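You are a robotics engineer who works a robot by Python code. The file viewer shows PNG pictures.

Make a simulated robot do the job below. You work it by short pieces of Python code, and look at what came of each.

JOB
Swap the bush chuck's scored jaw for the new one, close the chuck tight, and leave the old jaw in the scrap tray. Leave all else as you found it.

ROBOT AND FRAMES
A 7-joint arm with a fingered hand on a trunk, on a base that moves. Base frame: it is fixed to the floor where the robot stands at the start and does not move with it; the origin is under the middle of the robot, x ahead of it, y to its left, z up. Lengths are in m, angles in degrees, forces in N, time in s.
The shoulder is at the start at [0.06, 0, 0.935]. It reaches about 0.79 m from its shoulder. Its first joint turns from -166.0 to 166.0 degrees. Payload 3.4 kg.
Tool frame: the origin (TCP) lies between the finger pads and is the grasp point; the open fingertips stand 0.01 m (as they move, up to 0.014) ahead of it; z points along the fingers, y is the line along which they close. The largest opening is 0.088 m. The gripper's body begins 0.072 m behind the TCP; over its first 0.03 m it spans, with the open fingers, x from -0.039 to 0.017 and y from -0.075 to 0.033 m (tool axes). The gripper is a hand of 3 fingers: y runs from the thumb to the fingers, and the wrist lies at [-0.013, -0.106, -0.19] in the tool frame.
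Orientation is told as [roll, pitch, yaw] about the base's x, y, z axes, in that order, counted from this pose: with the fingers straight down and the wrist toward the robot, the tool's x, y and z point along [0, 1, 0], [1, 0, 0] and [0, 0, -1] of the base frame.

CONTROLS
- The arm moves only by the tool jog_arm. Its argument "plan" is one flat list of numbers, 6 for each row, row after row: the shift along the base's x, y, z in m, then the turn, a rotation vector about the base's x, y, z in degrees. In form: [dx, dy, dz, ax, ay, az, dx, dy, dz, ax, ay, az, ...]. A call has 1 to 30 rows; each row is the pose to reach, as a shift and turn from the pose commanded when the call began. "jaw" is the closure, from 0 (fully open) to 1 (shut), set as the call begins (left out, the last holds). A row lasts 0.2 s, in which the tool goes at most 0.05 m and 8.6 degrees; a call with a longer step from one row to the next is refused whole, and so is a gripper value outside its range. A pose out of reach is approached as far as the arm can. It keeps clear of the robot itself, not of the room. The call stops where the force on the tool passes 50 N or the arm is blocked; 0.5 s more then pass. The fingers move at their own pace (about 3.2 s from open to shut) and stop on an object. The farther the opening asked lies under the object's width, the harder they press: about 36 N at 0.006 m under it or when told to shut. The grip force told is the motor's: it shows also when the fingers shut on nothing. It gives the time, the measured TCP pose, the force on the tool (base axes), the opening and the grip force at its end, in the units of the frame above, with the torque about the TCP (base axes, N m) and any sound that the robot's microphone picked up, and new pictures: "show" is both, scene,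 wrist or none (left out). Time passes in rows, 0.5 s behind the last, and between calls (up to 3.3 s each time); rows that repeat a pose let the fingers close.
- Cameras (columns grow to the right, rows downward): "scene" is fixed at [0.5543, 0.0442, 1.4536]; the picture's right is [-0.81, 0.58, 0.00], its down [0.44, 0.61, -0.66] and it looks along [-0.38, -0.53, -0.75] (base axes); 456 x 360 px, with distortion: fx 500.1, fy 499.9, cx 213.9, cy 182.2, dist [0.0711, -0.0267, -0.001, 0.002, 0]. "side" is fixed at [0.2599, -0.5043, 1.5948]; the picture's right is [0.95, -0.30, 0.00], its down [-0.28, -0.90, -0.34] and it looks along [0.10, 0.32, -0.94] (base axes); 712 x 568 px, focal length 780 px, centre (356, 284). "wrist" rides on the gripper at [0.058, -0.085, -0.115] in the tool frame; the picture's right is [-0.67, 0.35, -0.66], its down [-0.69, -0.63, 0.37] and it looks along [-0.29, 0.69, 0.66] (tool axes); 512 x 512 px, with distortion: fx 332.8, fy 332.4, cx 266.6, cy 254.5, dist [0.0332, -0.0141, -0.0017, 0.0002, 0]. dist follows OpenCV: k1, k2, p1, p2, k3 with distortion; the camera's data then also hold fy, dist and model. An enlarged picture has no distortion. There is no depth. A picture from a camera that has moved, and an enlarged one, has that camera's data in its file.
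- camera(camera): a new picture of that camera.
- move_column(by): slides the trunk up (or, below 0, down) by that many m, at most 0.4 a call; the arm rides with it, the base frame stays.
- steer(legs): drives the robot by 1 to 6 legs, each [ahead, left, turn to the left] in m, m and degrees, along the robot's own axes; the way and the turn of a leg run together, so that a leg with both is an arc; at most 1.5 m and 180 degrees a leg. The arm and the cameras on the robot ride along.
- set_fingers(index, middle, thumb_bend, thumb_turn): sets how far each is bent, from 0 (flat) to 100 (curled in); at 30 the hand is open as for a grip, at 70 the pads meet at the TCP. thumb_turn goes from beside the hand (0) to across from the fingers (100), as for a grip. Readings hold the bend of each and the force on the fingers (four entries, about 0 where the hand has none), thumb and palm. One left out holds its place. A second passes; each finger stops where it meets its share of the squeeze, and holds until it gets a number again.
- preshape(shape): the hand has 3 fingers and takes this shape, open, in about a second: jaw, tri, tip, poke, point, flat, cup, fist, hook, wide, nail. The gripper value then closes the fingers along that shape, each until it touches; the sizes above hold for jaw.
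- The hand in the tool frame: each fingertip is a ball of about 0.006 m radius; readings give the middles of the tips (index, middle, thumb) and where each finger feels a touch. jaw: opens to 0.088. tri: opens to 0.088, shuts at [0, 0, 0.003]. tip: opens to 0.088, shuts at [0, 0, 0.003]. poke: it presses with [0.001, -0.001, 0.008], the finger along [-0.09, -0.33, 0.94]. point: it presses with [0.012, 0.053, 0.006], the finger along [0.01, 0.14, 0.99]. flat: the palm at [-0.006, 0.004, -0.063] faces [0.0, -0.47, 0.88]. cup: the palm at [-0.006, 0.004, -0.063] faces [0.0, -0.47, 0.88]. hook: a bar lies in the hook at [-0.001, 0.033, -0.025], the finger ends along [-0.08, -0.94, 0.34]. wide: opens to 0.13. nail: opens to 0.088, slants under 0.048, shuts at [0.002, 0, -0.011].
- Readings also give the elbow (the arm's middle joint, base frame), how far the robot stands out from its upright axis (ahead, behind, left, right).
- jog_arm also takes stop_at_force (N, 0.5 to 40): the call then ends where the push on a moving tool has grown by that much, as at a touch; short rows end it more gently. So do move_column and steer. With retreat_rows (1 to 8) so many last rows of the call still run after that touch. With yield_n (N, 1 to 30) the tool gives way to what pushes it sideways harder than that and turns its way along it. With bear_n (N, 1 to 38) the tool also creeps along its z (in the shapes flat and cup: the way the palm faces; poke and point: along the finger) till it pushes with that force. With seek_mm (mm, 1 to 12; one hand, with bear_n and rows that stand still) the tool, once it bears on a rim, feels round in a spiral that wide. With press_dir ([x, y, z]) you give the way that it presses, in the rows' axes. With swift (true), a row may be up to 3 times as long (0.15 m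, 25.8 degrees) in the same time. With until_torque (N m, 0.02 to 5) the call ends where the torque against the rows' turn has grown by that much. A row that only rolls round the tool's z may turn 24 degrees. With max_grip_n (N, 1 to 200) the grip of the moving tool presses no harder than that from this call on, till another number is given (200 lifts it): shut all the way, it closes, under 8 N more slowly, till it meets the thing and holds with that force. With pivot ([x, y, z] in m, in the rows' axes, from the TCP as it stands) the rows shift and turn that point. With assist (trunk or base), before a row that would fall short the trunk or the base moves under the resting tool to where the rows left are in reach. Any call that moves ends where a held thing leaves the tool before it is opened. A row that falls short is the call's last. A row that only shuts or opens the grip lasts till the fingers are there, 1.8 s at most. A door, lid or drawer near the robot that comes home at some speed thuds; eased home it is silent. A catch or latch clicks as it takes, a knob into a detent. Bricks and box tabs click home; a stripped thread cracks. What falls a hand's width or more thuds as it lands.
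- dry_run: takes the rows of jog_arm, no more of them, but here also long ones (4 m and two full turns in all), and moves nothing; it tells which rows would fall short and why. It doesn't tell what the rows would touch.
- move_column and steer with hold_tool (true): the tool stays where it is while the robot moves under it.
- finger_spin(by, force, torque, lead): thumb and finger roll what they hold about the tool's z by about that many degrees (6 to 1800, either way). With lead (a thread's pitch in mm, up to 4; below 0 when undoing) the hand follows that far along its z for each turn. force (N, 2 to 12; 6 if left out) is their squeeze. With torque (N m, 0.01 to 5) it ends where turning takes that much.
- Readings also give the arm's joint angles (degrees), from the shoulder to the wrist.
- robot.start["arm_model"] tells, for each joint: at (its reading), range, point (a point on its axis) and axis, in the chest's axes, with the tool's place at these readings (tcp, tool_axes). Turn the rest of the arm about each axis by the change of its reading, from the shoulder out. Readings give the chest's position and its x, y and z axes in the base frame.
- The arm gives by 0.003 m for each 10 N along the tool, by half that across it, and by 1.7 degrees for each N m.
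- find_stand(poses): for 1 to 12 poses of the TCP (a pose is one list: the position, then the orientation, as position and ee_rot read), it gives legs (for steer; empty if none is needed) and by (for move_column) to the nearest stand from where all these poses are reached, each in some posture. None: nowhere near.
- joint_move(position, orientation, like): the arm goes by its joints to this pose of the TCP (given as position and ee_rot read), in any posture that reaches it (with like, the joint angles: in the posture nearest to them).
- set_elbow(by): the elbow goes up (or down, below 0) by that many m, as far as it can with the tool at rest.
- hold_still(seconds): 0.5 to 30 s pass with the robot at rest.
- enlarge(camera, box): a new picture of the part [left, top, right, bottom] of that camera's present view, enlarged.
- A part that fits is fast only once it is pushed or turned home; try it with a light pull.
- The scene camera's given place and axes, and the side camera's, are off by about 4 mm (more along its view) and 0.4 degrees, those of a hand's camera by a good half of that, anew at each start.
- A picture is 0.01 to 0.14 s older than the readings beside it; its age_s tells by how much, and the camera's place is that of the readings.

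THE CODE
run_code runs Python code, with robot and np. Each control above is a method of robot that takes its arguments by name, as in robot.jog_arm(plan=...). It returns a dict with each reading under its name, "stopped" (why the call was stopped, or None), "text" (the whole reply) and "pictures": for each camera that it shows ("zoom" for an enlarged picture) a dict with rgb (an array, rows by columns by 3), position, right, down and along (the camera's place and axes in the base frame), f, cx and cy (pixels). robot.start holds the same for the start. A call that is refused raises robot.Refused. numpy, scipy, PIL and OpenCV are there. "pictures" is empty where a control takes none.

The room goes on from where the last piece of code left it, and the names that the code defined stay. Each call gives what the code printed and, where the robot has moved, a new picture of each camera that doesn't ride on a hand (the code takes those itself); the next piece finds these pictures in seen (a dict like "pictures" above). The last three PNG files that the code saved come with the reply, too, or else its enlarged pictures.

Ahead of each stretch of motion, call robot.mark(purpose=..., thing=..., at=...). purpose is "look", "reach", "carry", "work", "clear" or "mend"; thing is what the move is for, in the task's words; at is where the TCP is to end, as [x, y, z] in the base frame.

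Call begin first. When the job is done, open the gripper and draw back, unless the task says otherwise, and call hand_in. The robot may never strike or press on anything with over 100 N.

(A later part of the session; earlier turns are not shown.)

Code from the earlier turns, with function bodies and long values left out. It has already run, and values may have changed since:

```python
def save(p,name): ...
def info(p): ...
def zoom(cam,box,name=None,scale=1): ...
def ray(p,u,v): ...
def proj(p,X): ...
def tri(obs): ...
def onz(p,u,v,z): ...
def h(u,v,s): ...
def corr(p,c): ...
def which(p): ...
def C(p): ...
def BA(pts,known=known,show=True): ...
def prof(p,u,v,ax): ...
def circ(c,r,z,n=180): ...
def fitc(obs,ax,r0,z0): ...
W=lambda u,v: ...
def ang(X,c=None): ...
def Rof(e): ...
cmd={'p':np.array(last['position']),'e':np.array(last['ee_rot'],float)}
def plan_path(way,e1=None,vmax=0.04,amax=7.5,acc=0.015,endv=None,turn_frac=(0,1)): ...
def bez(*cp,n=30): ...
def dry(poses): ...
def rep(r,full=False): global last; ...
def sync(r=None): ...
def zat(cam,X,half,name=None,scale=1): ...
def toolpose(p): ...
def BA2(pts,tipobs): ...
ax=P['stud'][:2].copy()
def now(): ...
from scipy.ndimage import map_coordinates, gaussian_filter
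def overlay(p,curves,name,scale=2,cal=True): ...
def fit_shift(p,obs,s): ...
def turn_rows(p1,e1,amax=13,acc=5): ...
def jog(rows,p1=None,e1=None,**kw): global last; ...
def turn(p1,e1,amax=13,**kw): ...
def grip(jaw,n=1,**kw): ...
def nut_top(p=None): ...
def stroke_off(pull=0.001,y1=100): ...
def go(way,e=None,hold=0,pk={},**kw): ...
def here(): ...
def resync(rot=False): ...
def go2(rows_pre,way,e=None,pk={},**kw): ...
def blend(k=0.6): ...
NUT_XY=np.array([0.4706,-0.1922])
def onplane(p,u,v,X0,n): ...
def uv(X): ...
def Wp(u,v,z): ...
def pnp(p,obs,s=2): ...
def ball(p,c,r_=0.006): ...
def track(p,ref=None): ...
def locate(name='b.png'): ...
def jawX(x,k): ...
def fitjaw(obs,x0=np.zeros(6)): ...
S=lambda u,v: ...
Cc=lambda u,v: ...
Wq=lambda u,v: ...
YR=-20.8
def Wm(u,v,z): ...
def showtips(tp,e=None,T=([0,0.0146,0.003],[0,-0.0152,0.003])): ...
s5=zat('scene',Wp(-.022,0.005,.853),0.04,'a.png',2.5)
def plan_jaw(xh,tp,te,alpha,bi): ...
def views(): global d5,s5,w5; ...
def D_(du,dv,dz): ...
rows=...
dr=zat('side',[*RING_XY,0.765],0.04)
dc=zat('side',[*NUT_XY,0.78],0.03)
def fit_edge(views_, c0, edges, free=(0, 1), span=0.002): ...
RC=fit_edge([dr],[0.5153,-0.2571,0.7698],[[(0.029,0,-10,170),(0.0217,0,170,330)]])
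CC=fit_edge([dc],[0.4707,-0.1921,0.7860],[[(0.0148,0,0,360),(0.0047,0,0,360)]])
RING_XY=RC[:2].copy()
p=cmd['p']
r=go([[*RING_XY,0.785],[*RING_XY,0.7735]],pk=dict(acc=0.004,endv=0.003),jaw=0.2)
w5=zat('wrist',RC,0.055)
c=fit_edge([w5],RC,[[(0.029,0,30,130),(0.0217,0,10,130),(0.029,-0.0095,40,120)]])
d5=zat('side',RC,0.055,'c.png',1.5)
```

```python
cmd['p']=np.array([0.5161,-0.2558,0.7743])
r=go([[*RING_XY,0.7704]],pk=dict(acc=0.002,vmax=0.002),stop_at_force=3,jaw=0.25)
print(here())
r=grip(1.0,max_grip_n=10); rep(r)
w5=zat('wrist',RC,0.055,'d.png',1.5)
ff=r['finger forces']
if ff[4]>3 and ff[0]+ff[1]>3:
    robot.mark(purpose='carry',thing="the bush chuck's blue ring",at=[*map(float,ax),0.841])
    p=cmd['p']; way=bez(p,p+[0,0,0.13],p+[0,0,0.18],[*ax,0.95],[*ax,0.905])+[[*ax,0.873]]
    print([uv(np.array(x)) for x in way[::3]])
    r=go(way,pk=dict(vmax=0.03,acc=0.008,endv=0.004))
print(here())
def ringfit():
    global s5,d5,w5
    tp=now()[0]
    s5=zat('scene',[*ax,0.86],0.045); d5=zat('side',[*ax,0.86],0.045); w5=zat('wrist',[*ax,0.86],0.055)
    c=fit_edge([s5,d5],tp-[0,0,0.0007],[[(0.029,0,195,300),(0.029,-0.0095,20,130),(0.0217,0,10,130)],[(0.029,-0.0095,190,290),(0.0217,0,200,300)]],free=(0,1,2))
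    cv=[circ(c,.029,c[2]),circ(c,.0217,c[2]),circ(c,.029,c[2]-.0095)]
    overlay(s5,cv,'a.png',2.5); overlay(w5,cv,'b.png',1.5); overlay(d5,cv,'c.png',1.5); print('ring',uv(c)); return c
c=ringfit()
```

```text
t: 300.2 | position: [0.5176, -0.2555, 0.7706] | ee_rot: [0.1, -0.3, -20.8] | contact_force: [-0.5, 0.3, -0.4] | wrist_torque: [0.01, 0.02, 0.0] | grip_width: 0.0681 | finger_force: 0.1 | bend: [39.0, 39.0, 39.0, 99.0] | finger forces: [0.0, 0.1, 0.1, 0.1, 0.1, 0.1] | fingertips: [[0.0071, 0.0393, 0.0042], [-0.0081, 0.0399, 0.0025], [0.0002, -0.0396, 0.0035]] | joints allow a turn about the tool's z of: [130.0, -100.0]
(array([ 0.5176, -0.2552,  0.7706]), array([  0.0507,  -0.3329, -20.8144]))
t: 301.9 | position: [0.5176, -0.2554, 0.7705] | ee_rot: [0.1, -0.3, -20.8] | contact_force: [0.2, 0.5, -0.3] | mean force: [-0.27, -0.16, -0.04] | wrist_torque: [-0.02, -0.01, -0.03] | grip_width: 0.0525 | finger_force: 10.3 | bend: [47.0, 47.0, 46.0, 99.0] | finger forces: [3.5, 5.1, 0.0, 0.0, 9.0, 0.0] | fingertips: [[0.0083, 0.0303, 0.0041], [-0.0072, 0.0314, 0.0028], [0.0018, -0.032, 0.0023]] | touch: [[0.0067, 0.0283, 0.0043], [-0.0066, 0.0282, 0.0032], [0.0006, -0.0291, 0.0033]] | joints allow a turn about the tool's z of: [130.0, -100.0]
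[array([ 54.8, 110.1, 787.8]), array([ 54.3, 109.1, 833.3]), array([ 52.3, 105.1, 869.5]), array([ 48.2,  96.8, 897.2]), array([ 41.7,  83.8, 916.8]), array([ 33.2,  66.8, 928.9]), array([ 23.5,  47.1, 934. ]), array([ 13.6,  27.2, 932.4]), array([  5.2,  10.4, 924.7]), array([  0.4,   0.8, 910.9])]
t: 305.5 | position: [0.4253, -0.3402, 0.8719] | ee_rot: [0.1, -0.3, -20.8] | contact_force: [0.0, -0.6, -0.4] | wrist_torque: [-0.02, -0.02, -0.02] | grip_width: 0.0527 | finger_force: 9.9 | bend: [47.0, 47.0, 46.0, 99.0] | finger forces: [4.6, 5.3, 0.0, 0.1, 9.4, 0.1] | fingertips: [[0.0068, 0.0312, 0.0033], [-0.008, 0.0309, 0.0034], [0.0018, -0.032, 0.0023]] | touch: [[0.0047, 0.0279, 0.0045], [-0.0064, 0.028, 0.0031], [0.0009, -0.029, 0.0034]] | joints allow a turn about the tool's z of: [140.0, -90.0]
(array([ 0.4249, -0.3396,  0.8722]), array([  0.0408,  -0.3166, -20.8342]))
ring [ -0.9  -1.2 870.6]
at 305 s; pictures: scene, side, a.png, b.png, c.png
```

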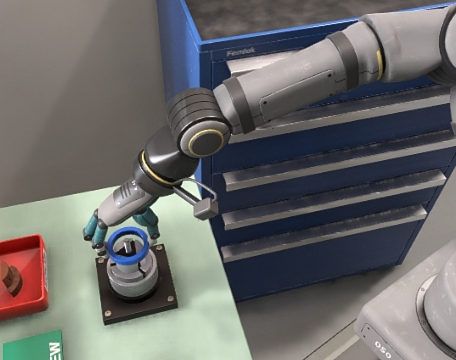

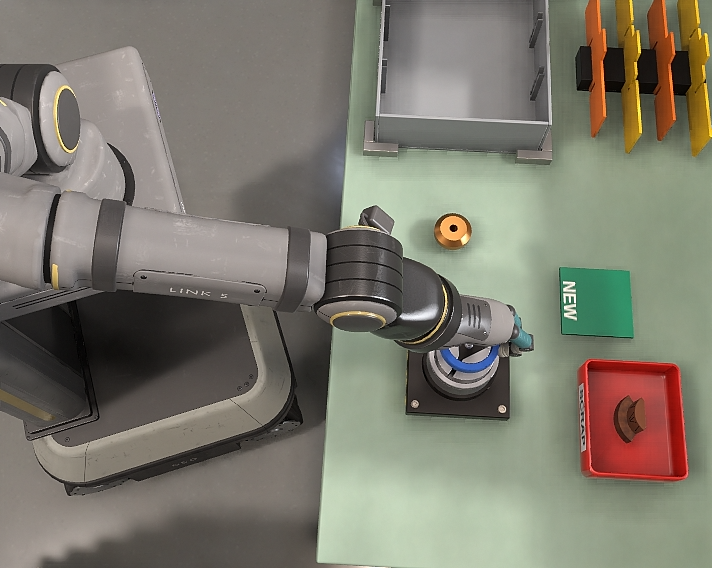

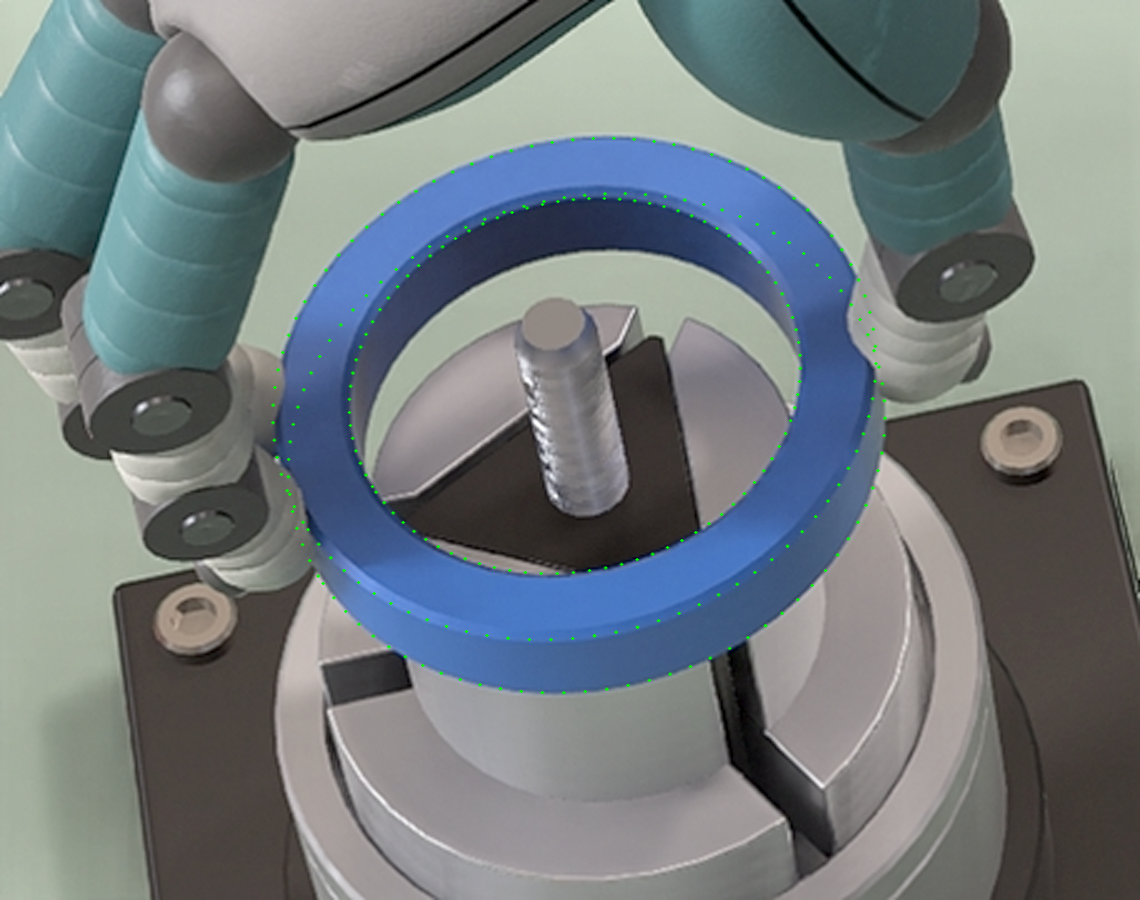

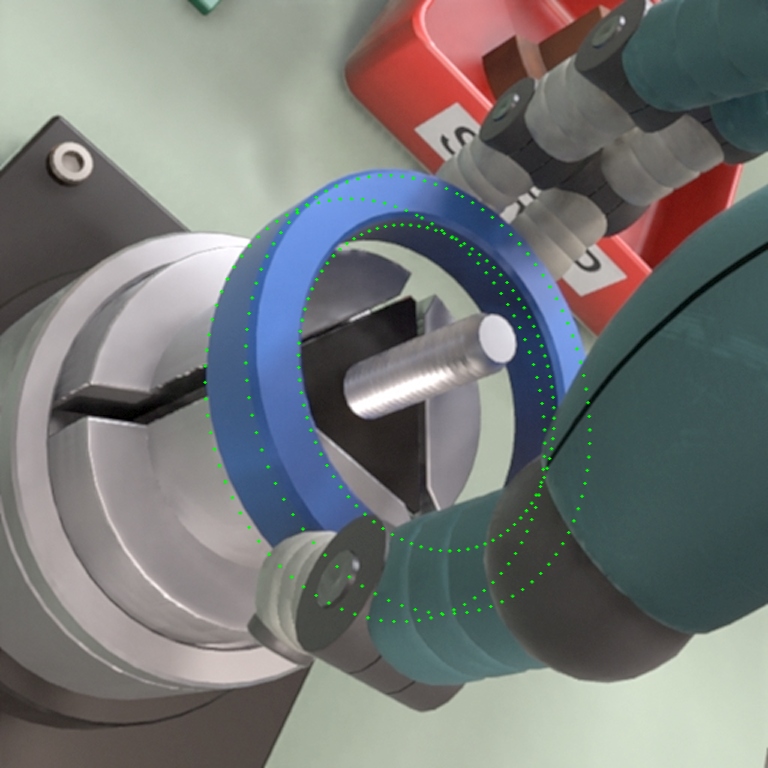

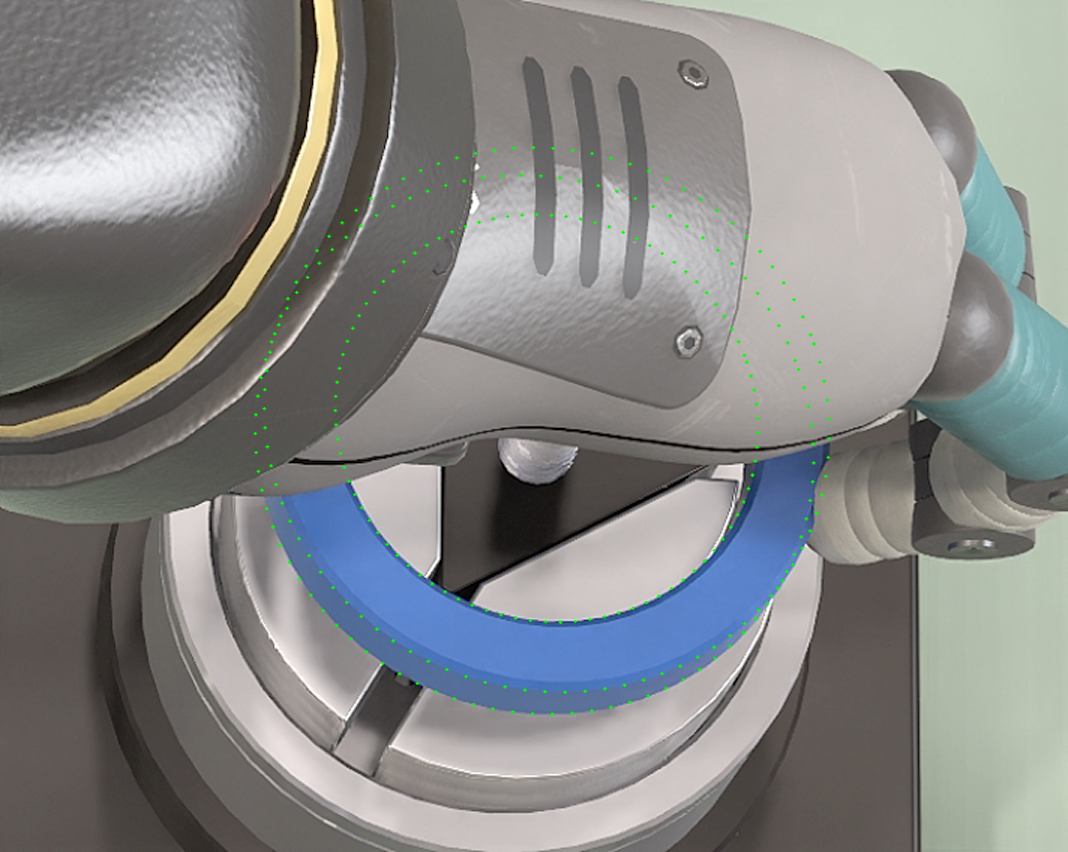

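```python
e=uv(c); p=cmd['p']
r=go([p+D_(0.2-e[0],-e[1],-3.3)],pk=dict(acc=0.002),stop_at_force=3)
c=ringfit(); e=uv(c)
if np.hypot(e[0]-0.2,e[1])<0.9:
    p=cmd['p']; dd=np.array([0.2-e[0],-e[1]])*0.8
    r=go([p+D_(*dd,-1.0),p+D_(*dd,838.3-e[2])],pk=dict(acc=0.0012,vmax=0.004,endv=0.0015),stop_at_force=4)
    c=ringfit()
```

```text
t: 306.4 | position: [0.426, -0.3384, 0.8691] | ee_rot: [0.1, -0.3, -20.7] | contact_force: [0.1, 0.0, -0.5] | wrist_torque: [0.0, 0.01, 0.01] | grip_width: 0.0517 | finger_force: 10.1 | bend: [47.0, 47.0, 46.0, 100.0] | finger forces: [4.0, 5.5, 0.0, 0.0, 9.7, 0.0] | fingertips: [[0.0076, 0.0312, 0.0035], [-0.0062, 0.031, 0.0024], [-0.0001, -0.0327, 0.0024]] | touch: [[0.006, 0.028, 0.0024], [-0.0061, 0.0279, 0.0038], [-0.0005, -0.0292, 0.0028]] | joints allow a turn about the tool's z of: [140.0, -90.0]
ring [  0.2   0.1 868.2]
t: 308.8 | position: [0.4269, -0.3386, 0.8402] | ee_rot: [0.1, -0.3, -20.8] | contact_force: [1.0, -1.2, 1.6] | wrist_torque: [0.01, 0.0, 0.0] | grip_width: 0.0517 | finger_force: 9.9 | bend: [47.0, 47.0, 46.0, 99.0] | finger forces: [3.9, 5.5, 0.0, 0.0, 8.9, 0.0] | fingertips: [[0.0076, 0.0312, 0.0035], [-0.0062, 0.031, 0.0024], [0.0011, -0.0329, 0.0032]] | touch: [[0.0062, 0.0273, 0.0026], [-0.0057, 0.0287, 0.0029], [0.0008, -0.0285, 0.0031]] | joints allow a turn about the tool's z of: [150.0, -100.0]
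ring [  0.6   0.6 839.9]
at 309 s; pictures: scene, side, a.png, b.png, c.png
```

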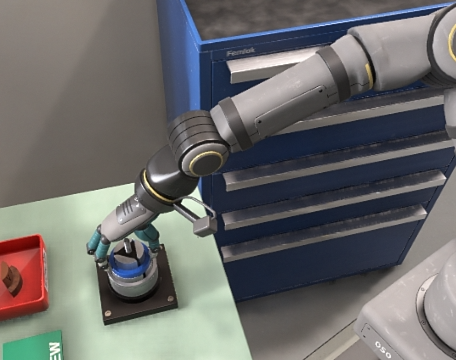

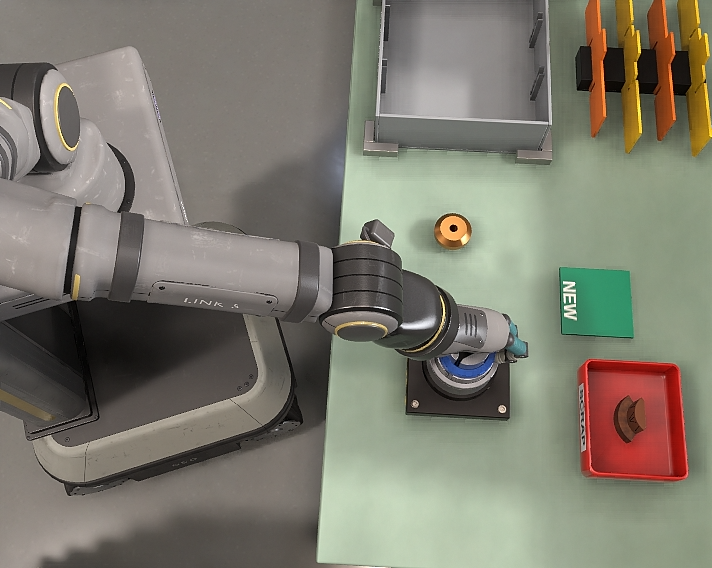

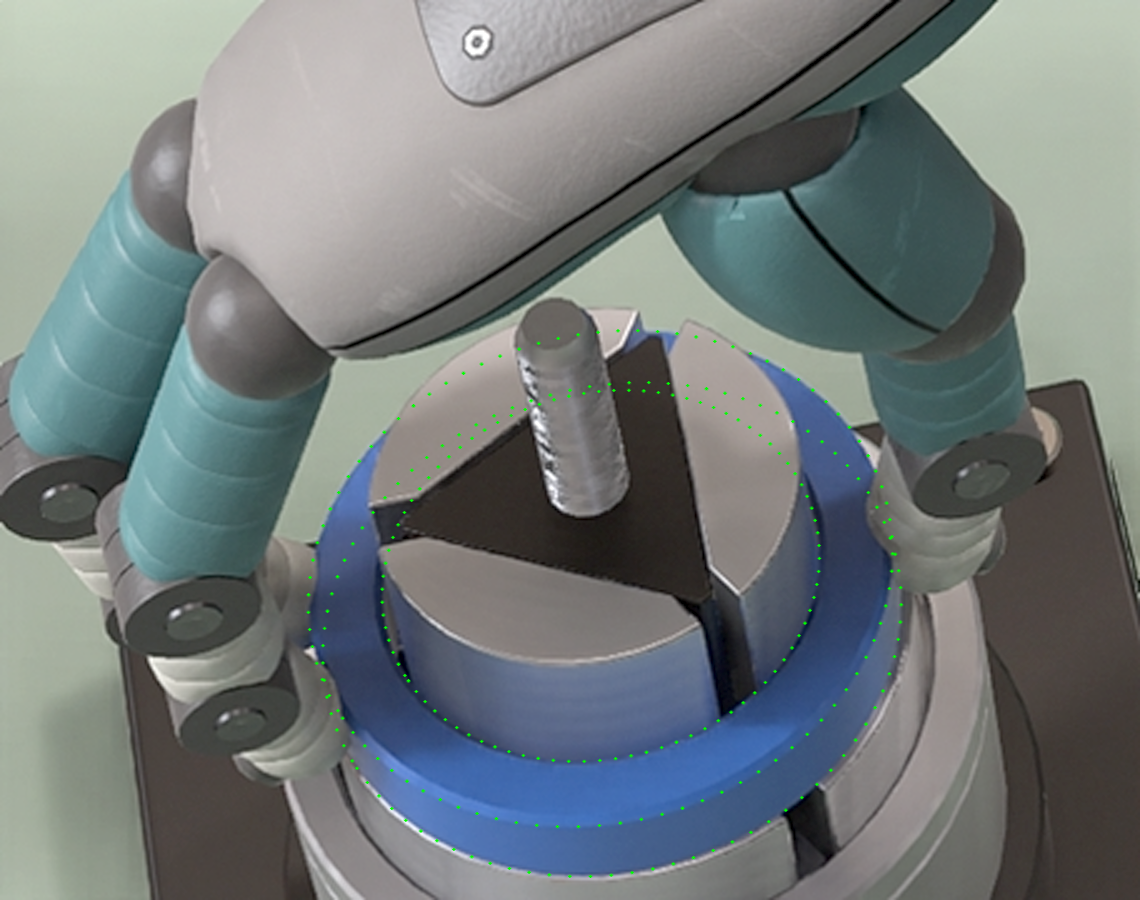

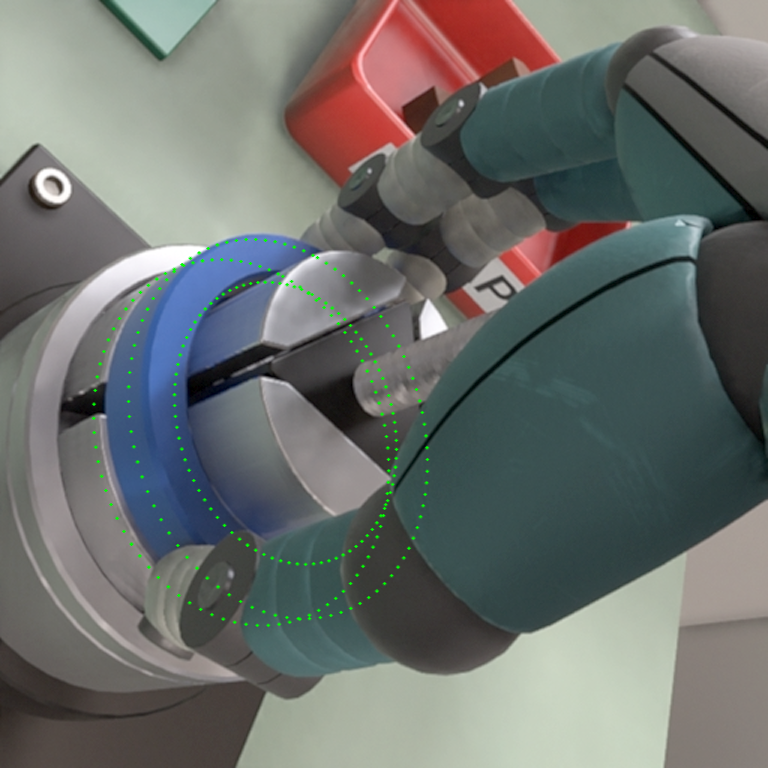

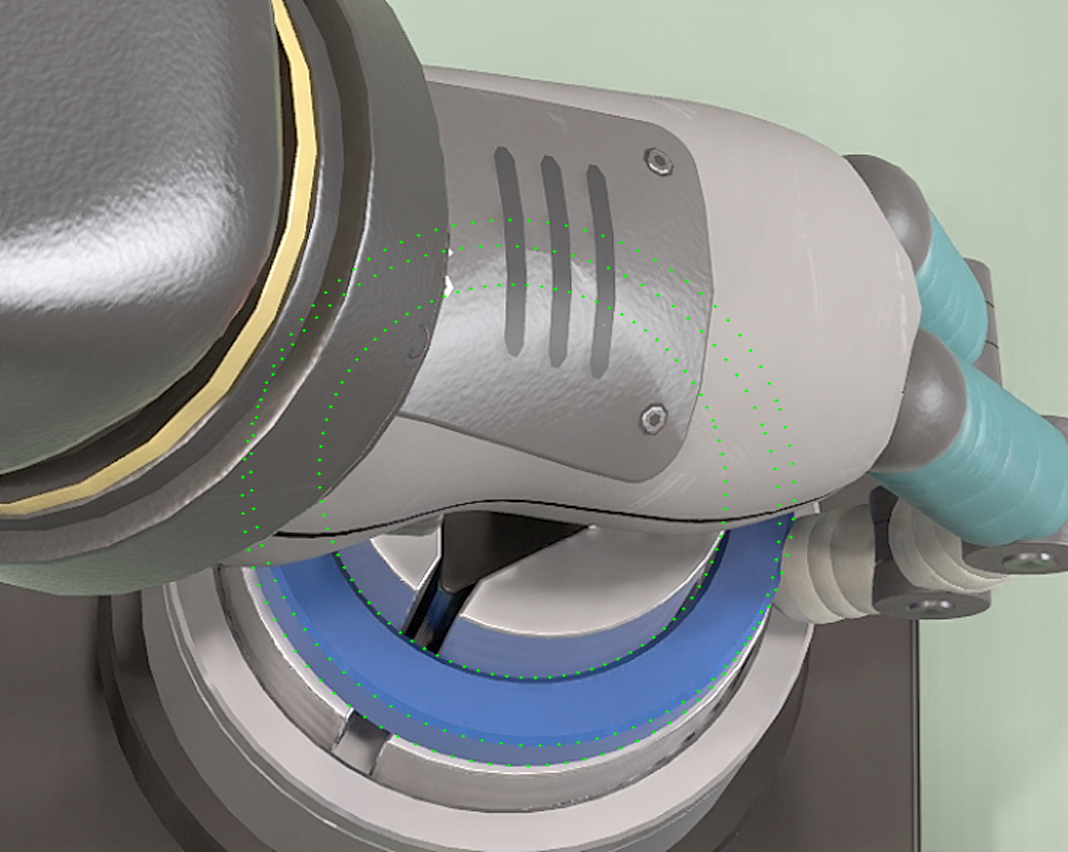

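```python
robot.mark(purpose='clear',thing="the bush chuck's blue ring",at=[*map(float,ax),0.897])
resync(); cmd['p'][2]-=0.001
r=grip(0.2); rep(r)
CAP_XY=CC[:2].copy()
robot.mark(purpose='reach',thing="the bush chuck's brass cap",at=[*map(float,CAP_XY),0.781])
p=cmd['p']; p1=np.array([p[0],p[1],0.875])
r=go([p1]+bez(p1,p1+[0,0,0.06],[*CAP_XY,0.93],[*CAP_XY,0.86],[*CAP_XY,0.806]),pk=dict(vmax=0.035,acc=0.010,endv=0.007))
r=robot.preshape(shape='tip'); rep(r)
print(here()); blend(0.7)
r=go([[*CAP_XY,0.793],[*CAP_XY,0.7812]],pk=dict(acc=0.004,endv=0.003),jaw=0.36)
print(here())
w5=zat('wrist',CC,0.05)
c=fit_edge([w5],CC,[[(0.015,0,0,200),(0.0047,0,0,360),(0.0211,-0.005,-40,10),(0.0211,-0.013,40,120)]]); print(c,'tool by cap',toolpose(w5)[0]+CC-c)
overlay(w5,[circ(c,.015,c[2]),circ(c,.0047,c[2],60),circ(c,.0211,c[2]-.005),circ(c,.0211,c[2]-.013)],'b.png')
s5=zat('scene',[*ax,0.845],0.04,'a.png',2)
d5=zat('side',CC,0.05,'c.png',1.5)
```

```text
t: 310.0 | position: [0.4271, -0.3399, 0.8392] | ee_rot: [0.1, -0.3, -20.8] | contact_force: [0.3, -0.3, -0.7] | mean force: [-0.19, -0.29, 0.71] | wrist_torque: [-0.03, 0.0, 0.02] | grip_width: 0.0715 | finger_force: 0.1 | bend: [38.0, 38.0, 37.0, 98.0] | finger forces: [0.0, 0.0, 0.1, 0.1, 0.0, 0.1] | fingertips: [[0.0071, 0.0411, 0.003], [-0.0077, 0.0411, 0.0037], [-0.0001, -0.0412, 0.0028]] | joints allow a turn about the tool's z of: [150.0, -100.0]
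t: 313.0 | position: [0.4716, -0.1898, 0.8062] | ee_rot: [0.1, -0.3, -20.8] | contact_force: [0.3, -0.2, 0.4] | wrist_torque: [0.01, -0.01, -0.05] | grip_width: 0.0716 | finger_force: 0.2 | bend: [38.0, 38.0, 37.0, 98.0] | finger forces: [0.0, 0.0, 0.0, 0.0, 0.0, 0.0] | fingertips: [[0.0071, 0.0411, 0.003], [-0.0077, 0.0411, 0.0037], [-0.0001, -0.0412, 0.0028]] | joints allow a turn about the tool's z of: [150.0, -180.0]
t: 313.9 | position: [0.4716, -0.19, 0.8065] | ee_rot: [0.1, -0.3, -20.8] | contact_force: [0.4, 0.9, 0.1] | wrist_torque: [-0.02, 0.01, -0.03] | grip_width: 0.0814 | finger_force: 0.0 | bend: [31.0, 90.0, 34.0, 97.0] | finger forces: [0.0, 0.0, 0.0, 0.0, 0.2, 0.0] | fingertips: [[0.0003, 0.0483, 0.0019], [-0.0085, -0.0029, -0.0355], [-0.0003, -0.0493, 0.0007]]
(array([ 0.4708, -0.1894,  0.8064]), array([  0.0533,  -0.2793, -20.8204]))
t: 315.8 | position: [0.4716, -0.193, 0.7819] | ee_rot: [0.1, -0.3, -20.8] | contact_force: [0.1, -0.3, 0.0] | wrist_torque: [-0.01, 0.02, 0.03] | grip_width: 0.0544 | finger_force: 0.0 | bend: [45.0, 93.0, 45.0, 99.0] | finger forces: [0.1, 0.1, 0.0, 0.1, 0.1, 0.0] | fingertips: [[0.0, 0.034, 0.0033], [-0.0079, -0.0028, -0.0395], [-0.0011, -0.0342, 0.0027]] | joints allow a turn about the tool's z of: [150.0, -190.0]
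(array([ 0.4718, -0.1931,  0.7816]), array([  0.0854,  -0.38  , -20.8543]))
[ 0.4718 -0.194   0.786 ] tool by cap [ 0.472  -0.1907  0.7812]
at 316 s; pictures: scene, side, b.png, a.png, c.png
```

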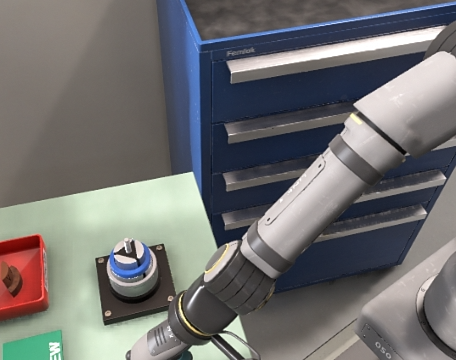

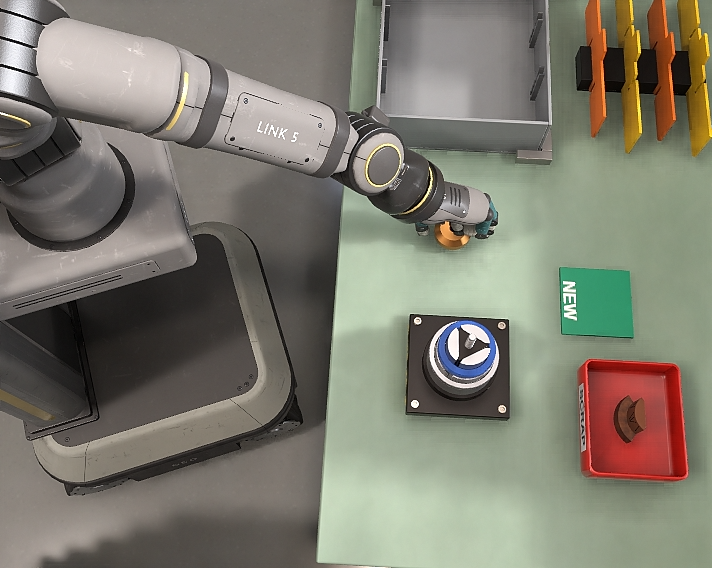

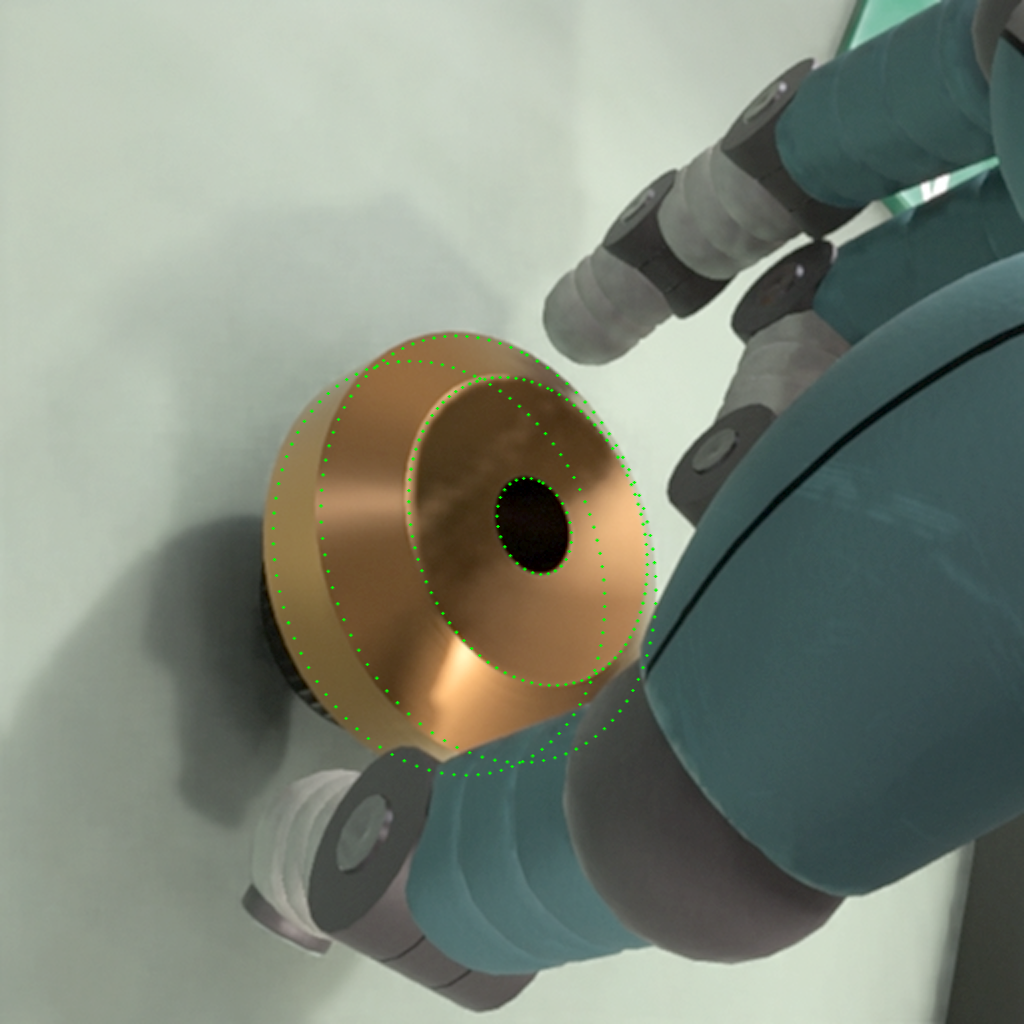

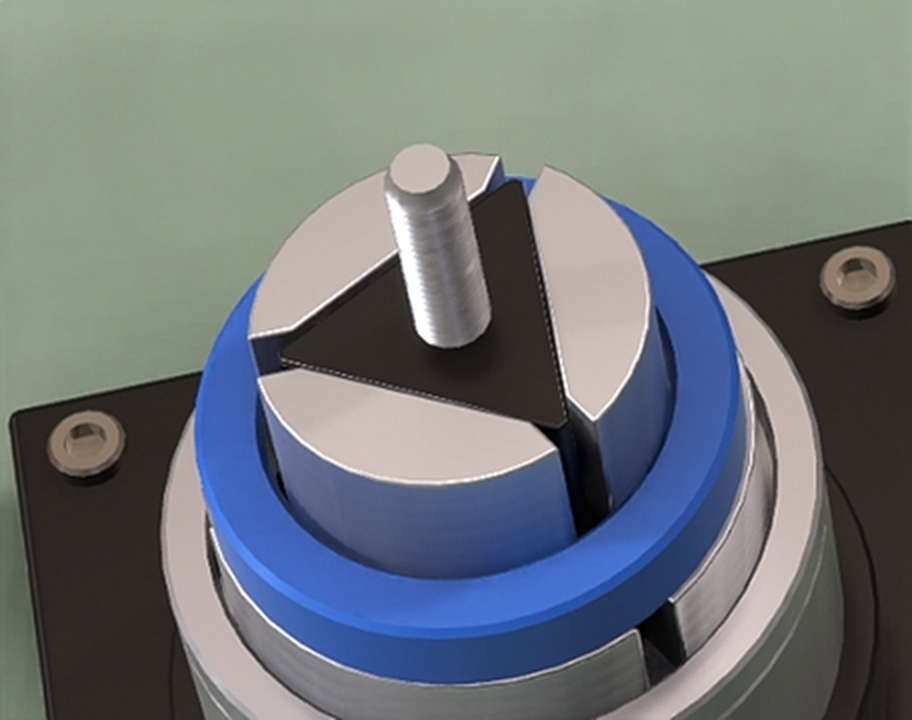

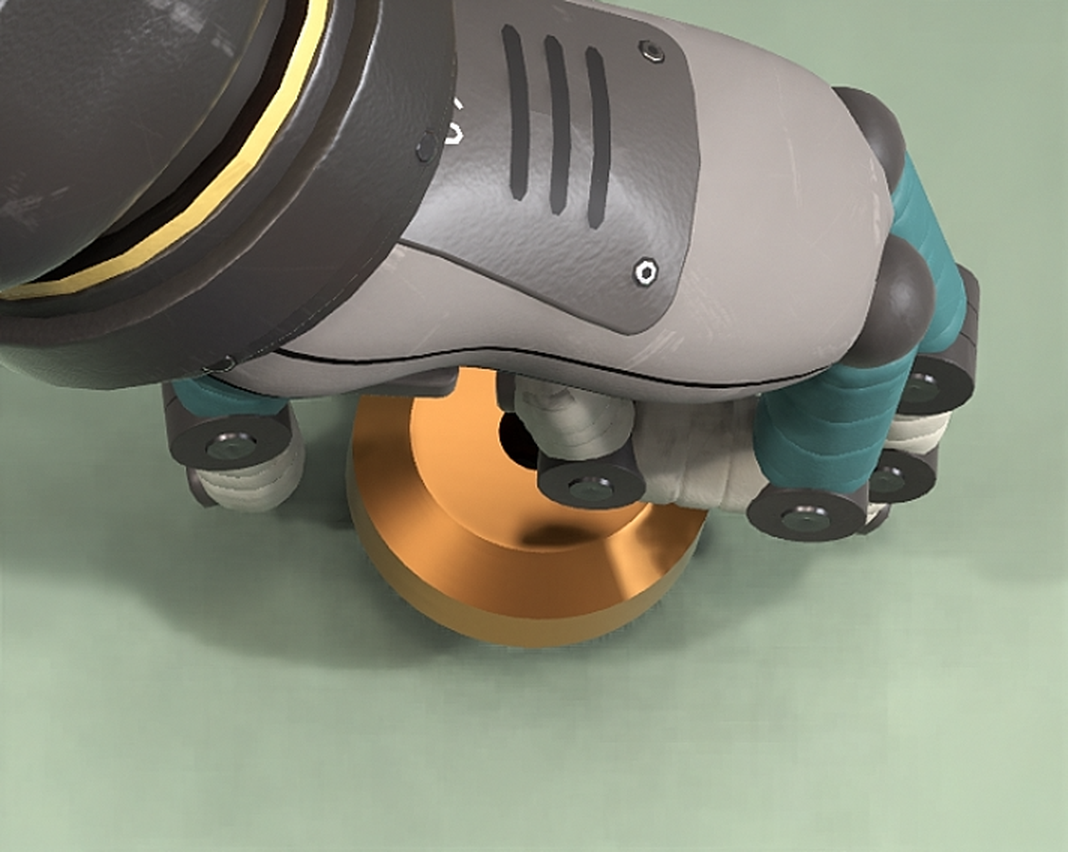

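```python
c=fit_edge([w5],c,[[(0.015,0,0,200),(0.0047,0,0,360),(0.0211,-0.005,-40,100),(0.0211,-0.0135,40,120)]],free=(0,1,2)); print(c,'tool by cap',uv(toolpose(w5)[0]+CC-c))
print('cap',uv(CC),'reading',uv(here()[0]),'thumb',uv(onz(C(d5),*h(252,461,1.5),0.778)))
```

```text
[ 0.4709 -0.1924  0.7878] tool by cap [ -8.  154.9 779.5]
cap [ -9.2 155.3 786. ] reading [ -8.8 153.7 781.6] thumb [-41.8 153.5 778. ]
at 316 s; pictures: none, as the robot has not moved
```

```python
cmd['p']=Wm(-8.3,154.3,780.7); d=Wm(-8.8,155.3,780.7)-cmd['p']
r=jog([[*d,0,0,0]]*4,cmd['p']+d,jaw=1.0,max_grip_n=11); rep(r)
ff=r['finger forces']
if ff[4]>3 and ff[0]>3:
    robot.mark(purpose='carry',thing="the bush chuck's brass cap",at=[*map(float,ax),0.864])
    p=cmd['p']; way=bez(p,p+[0,0,0.12],p+[0,0,0.17],[*ax,0.95],[*ax,0.925],[*ax,0.897])
    r=go(way,pk=dict(vmax=0.03,acc=0.008,endv=0.004))
print(here())
def capfit():
    global s5,d5,w5
    tp=now()[0]
    s5=zat('scene',[*ax,0.88],0.04); d5=zat('side',[*ax,0.88],0.04); w5=zat('wrist',[*ax,0.88],0.045)
    c=fit_edge([s5,d5],tp+[0,0,0.0045],[[(0.015,0,0,360),(0.0047,0,0,360),(0.0211,-0.005,195,300),(0.0211,-0.005,20,130)],[(0.0211,-0.0133,200,300)]],free=(0,1,2))
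    cv=[circ(c,.015,c[2]),circ(c,.0047,c[2],60),circ(c,.0211,c[2]-.005),circ(c,.0211,c[2]-.0133)]
    overlay(s5,cv,'a.png',2.5); overlay(w5,cv,'b.png',1.5); overlay(d5,cv,'c.png',1.5); print('cap',uv(c)); return c
c=capfit()
```

```text
t: 317.1 | position: [0.4724, -0.1919, 0.7811] | ee_rot: [0.1, -0.3, -20.8] | contact_force: [-0.3, 0.2, -0.5] | mean force: [0.17, 0.08, -0.22] | wrist_torque: [0.0, -0.01, 0.0] | grip_width: 0.0379 | finger_force: 10.9 | bend: [54.0, 95.0, 51.0, 100.0] | finger forces: [8.4, 0.1, 0.0, 0.0, 8.4, 0.0] | fingertips: [[0.0006, 0.0226, 0.0028], [-0.0083, -0.0022, -0.0419], [0.0002, -0.0263, 0.0012]] | touch: [[-0.0002, 0.0196, 0.0035], -, [-0.0012, -0.0226, 0.0019]] | joints allow a turn about the tool's z of: [150.0, -190.0]
t: 320.5 | position: [0.4252, -0.3403, 0.8968] | ee_rot: [0.1, -0.3, -20.8] | contact_force: [-0.2, -0.2, -1.1] | wrist_torque: [0.04, 0.01, 0.0] | grip_width: 0.0353 | finger_force: 11.1 | bend: [54.0, 100.0, 55.0, 100.0] | finger forces: [9.6, 0.1, 0.1, 0.0, 9.6, 0.0] | fingertips: [[0.0, 0.0235, 0.0032], [-0.0082, -0.0022, -0.0488], [0.0002, -0.0263, 0.0012]] | touch: [[0.0001, 0.0196, 0.0031], -, [-0.0012, -0.022, 0.0029]] | joints allow a turn about the tool's z of: [140.0, -90.0]
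(array([ 0.4248, -0.3402,  0.8966]), array([  0.0124,  -0.3584, -20.8398]))
cap [ -0.7  -2.3 901.9]
at 321 s; pictures: scene, side, a.png, b.png, c.png
```

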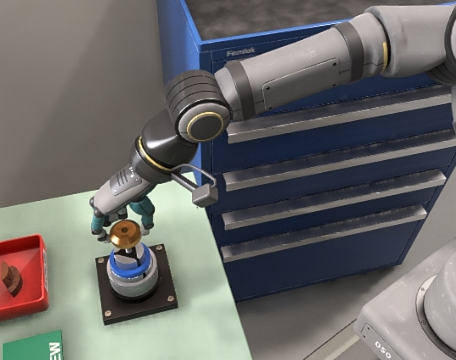

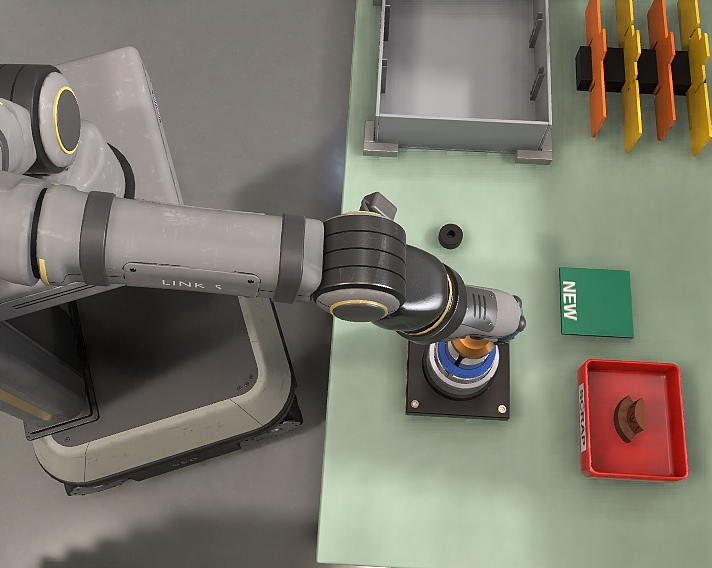

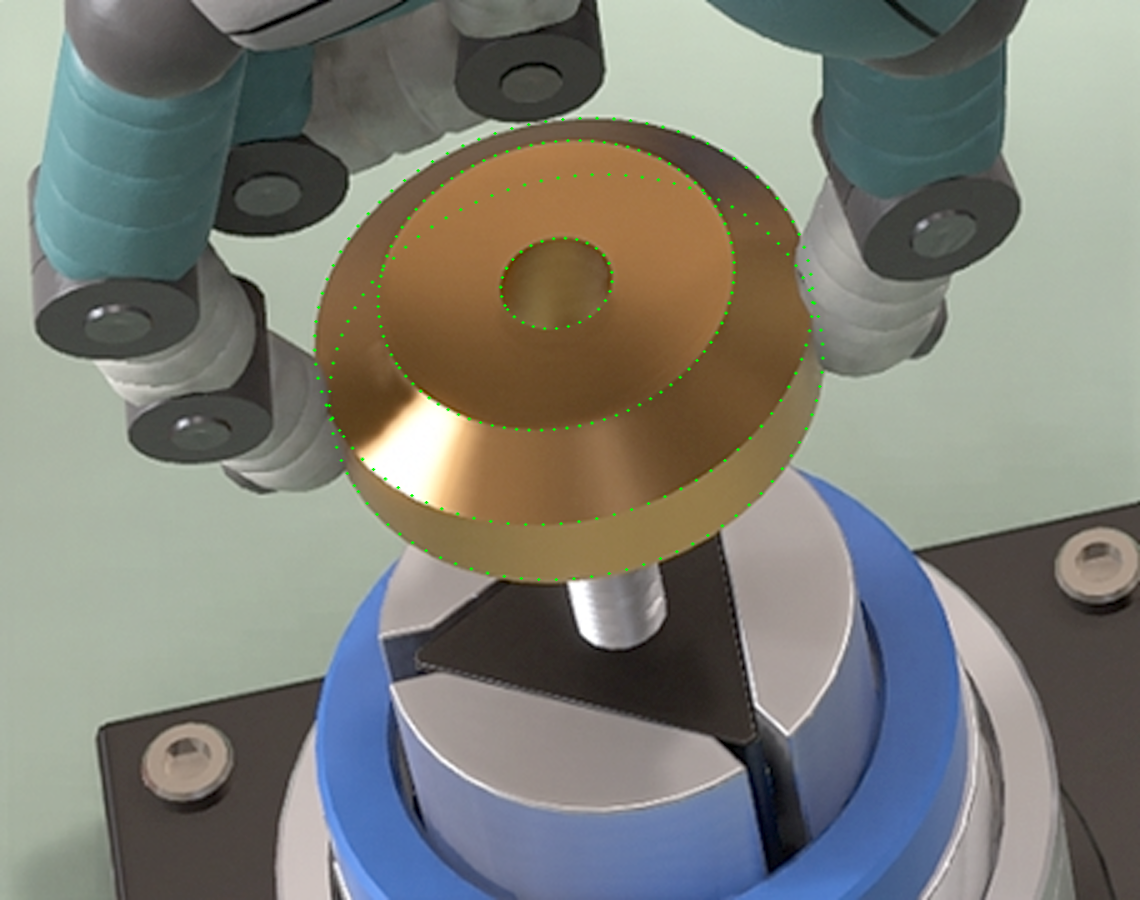

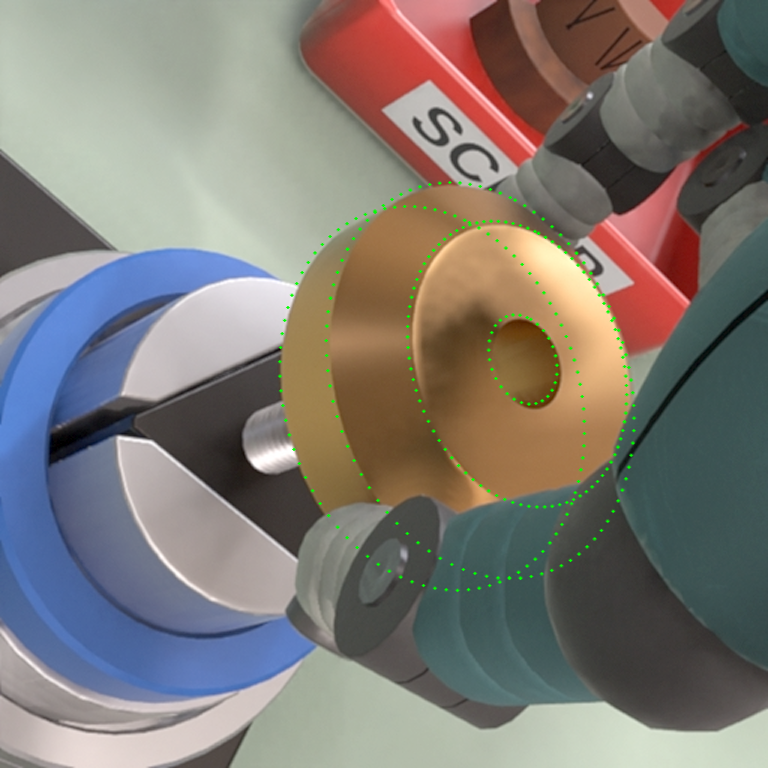

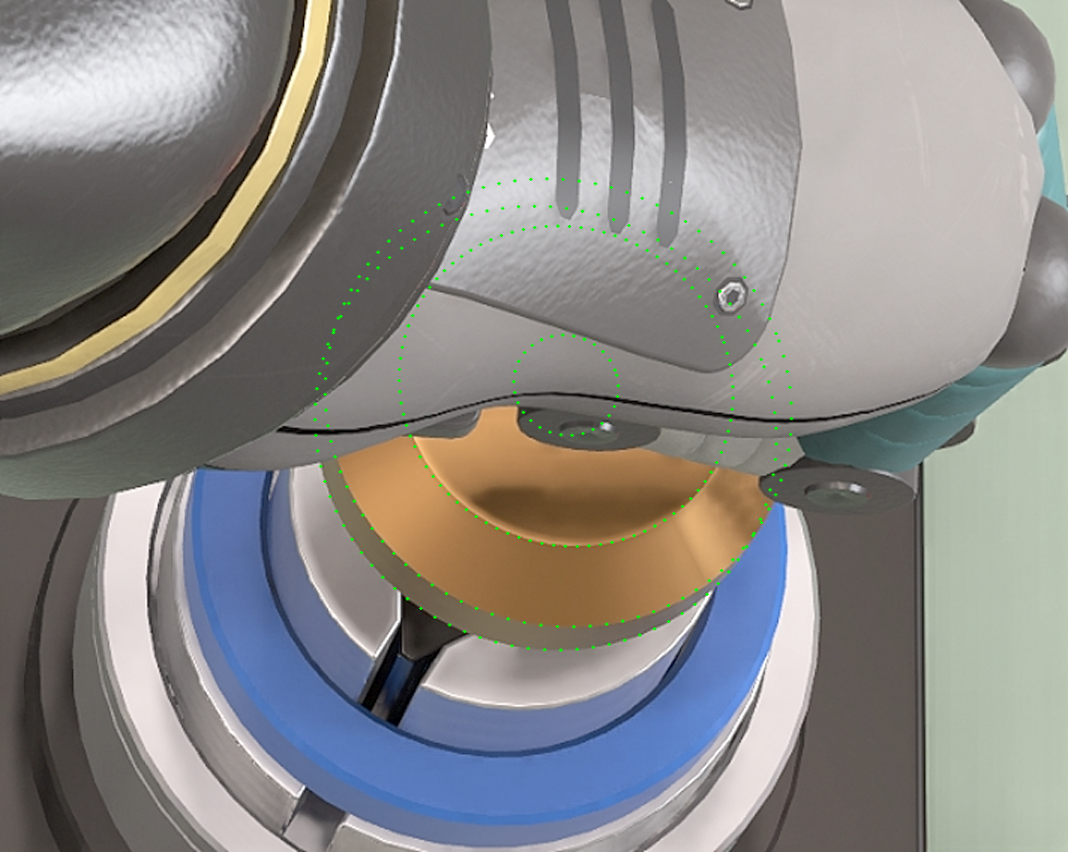

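```python
e=uv(c); p=cmd['p']
r=go([p+D_(-0.1-e[0],-e[1],-3.5)],pk=dict(acc=0.0025),stop_at_force=3)
c=capfit(); e=uv(c)
if np.hypot(e[0]+0.1,e[1])<1.1:
    p=cmd['p']; dd=np.array([-0.1-e[0],-e[1]])*0.7
    r=go([p+D_(*dd,-1.0),p+D_(*dd,867.8-e[2])],pk=dict(acc=0.0012,vmax=0.004,endv=0.0015),stop_at_force=4)
    c=capfit()
```

```text
t: 321.5 | position: [0.4266, -0.3386, 0.8935] | ee_rot: [0.1, -0.3, -20.8] | contact_force: [0.8, -0.8, -2.3] | wrist_torque: [-0.01, 0.01, -0.03] | grip_width: 0.0353 | finger_force: 10.9 | bend: [54.0, 100.0, 55.0, 100.0] | finger forces: [9.6, 0.0, 0.1, 0.0, 9.6, 0.1] | fingertips: [[0.0, 0.0235, 0.0032], [-0.0082, -0.0022, -0.0488], [0.0002, -0.0263, 0.0012]] | touch: [[0.0002, 0.0201, 0.0037], -, [-0.0018, -0.0222, 0.0036]] | joints allow a turn about the tool's z of: [140.0, -90.0]
cap [ -0.2   1.7 902.1]
at 321 s; pictures: scene, side, a.png, b.png, c.png
```

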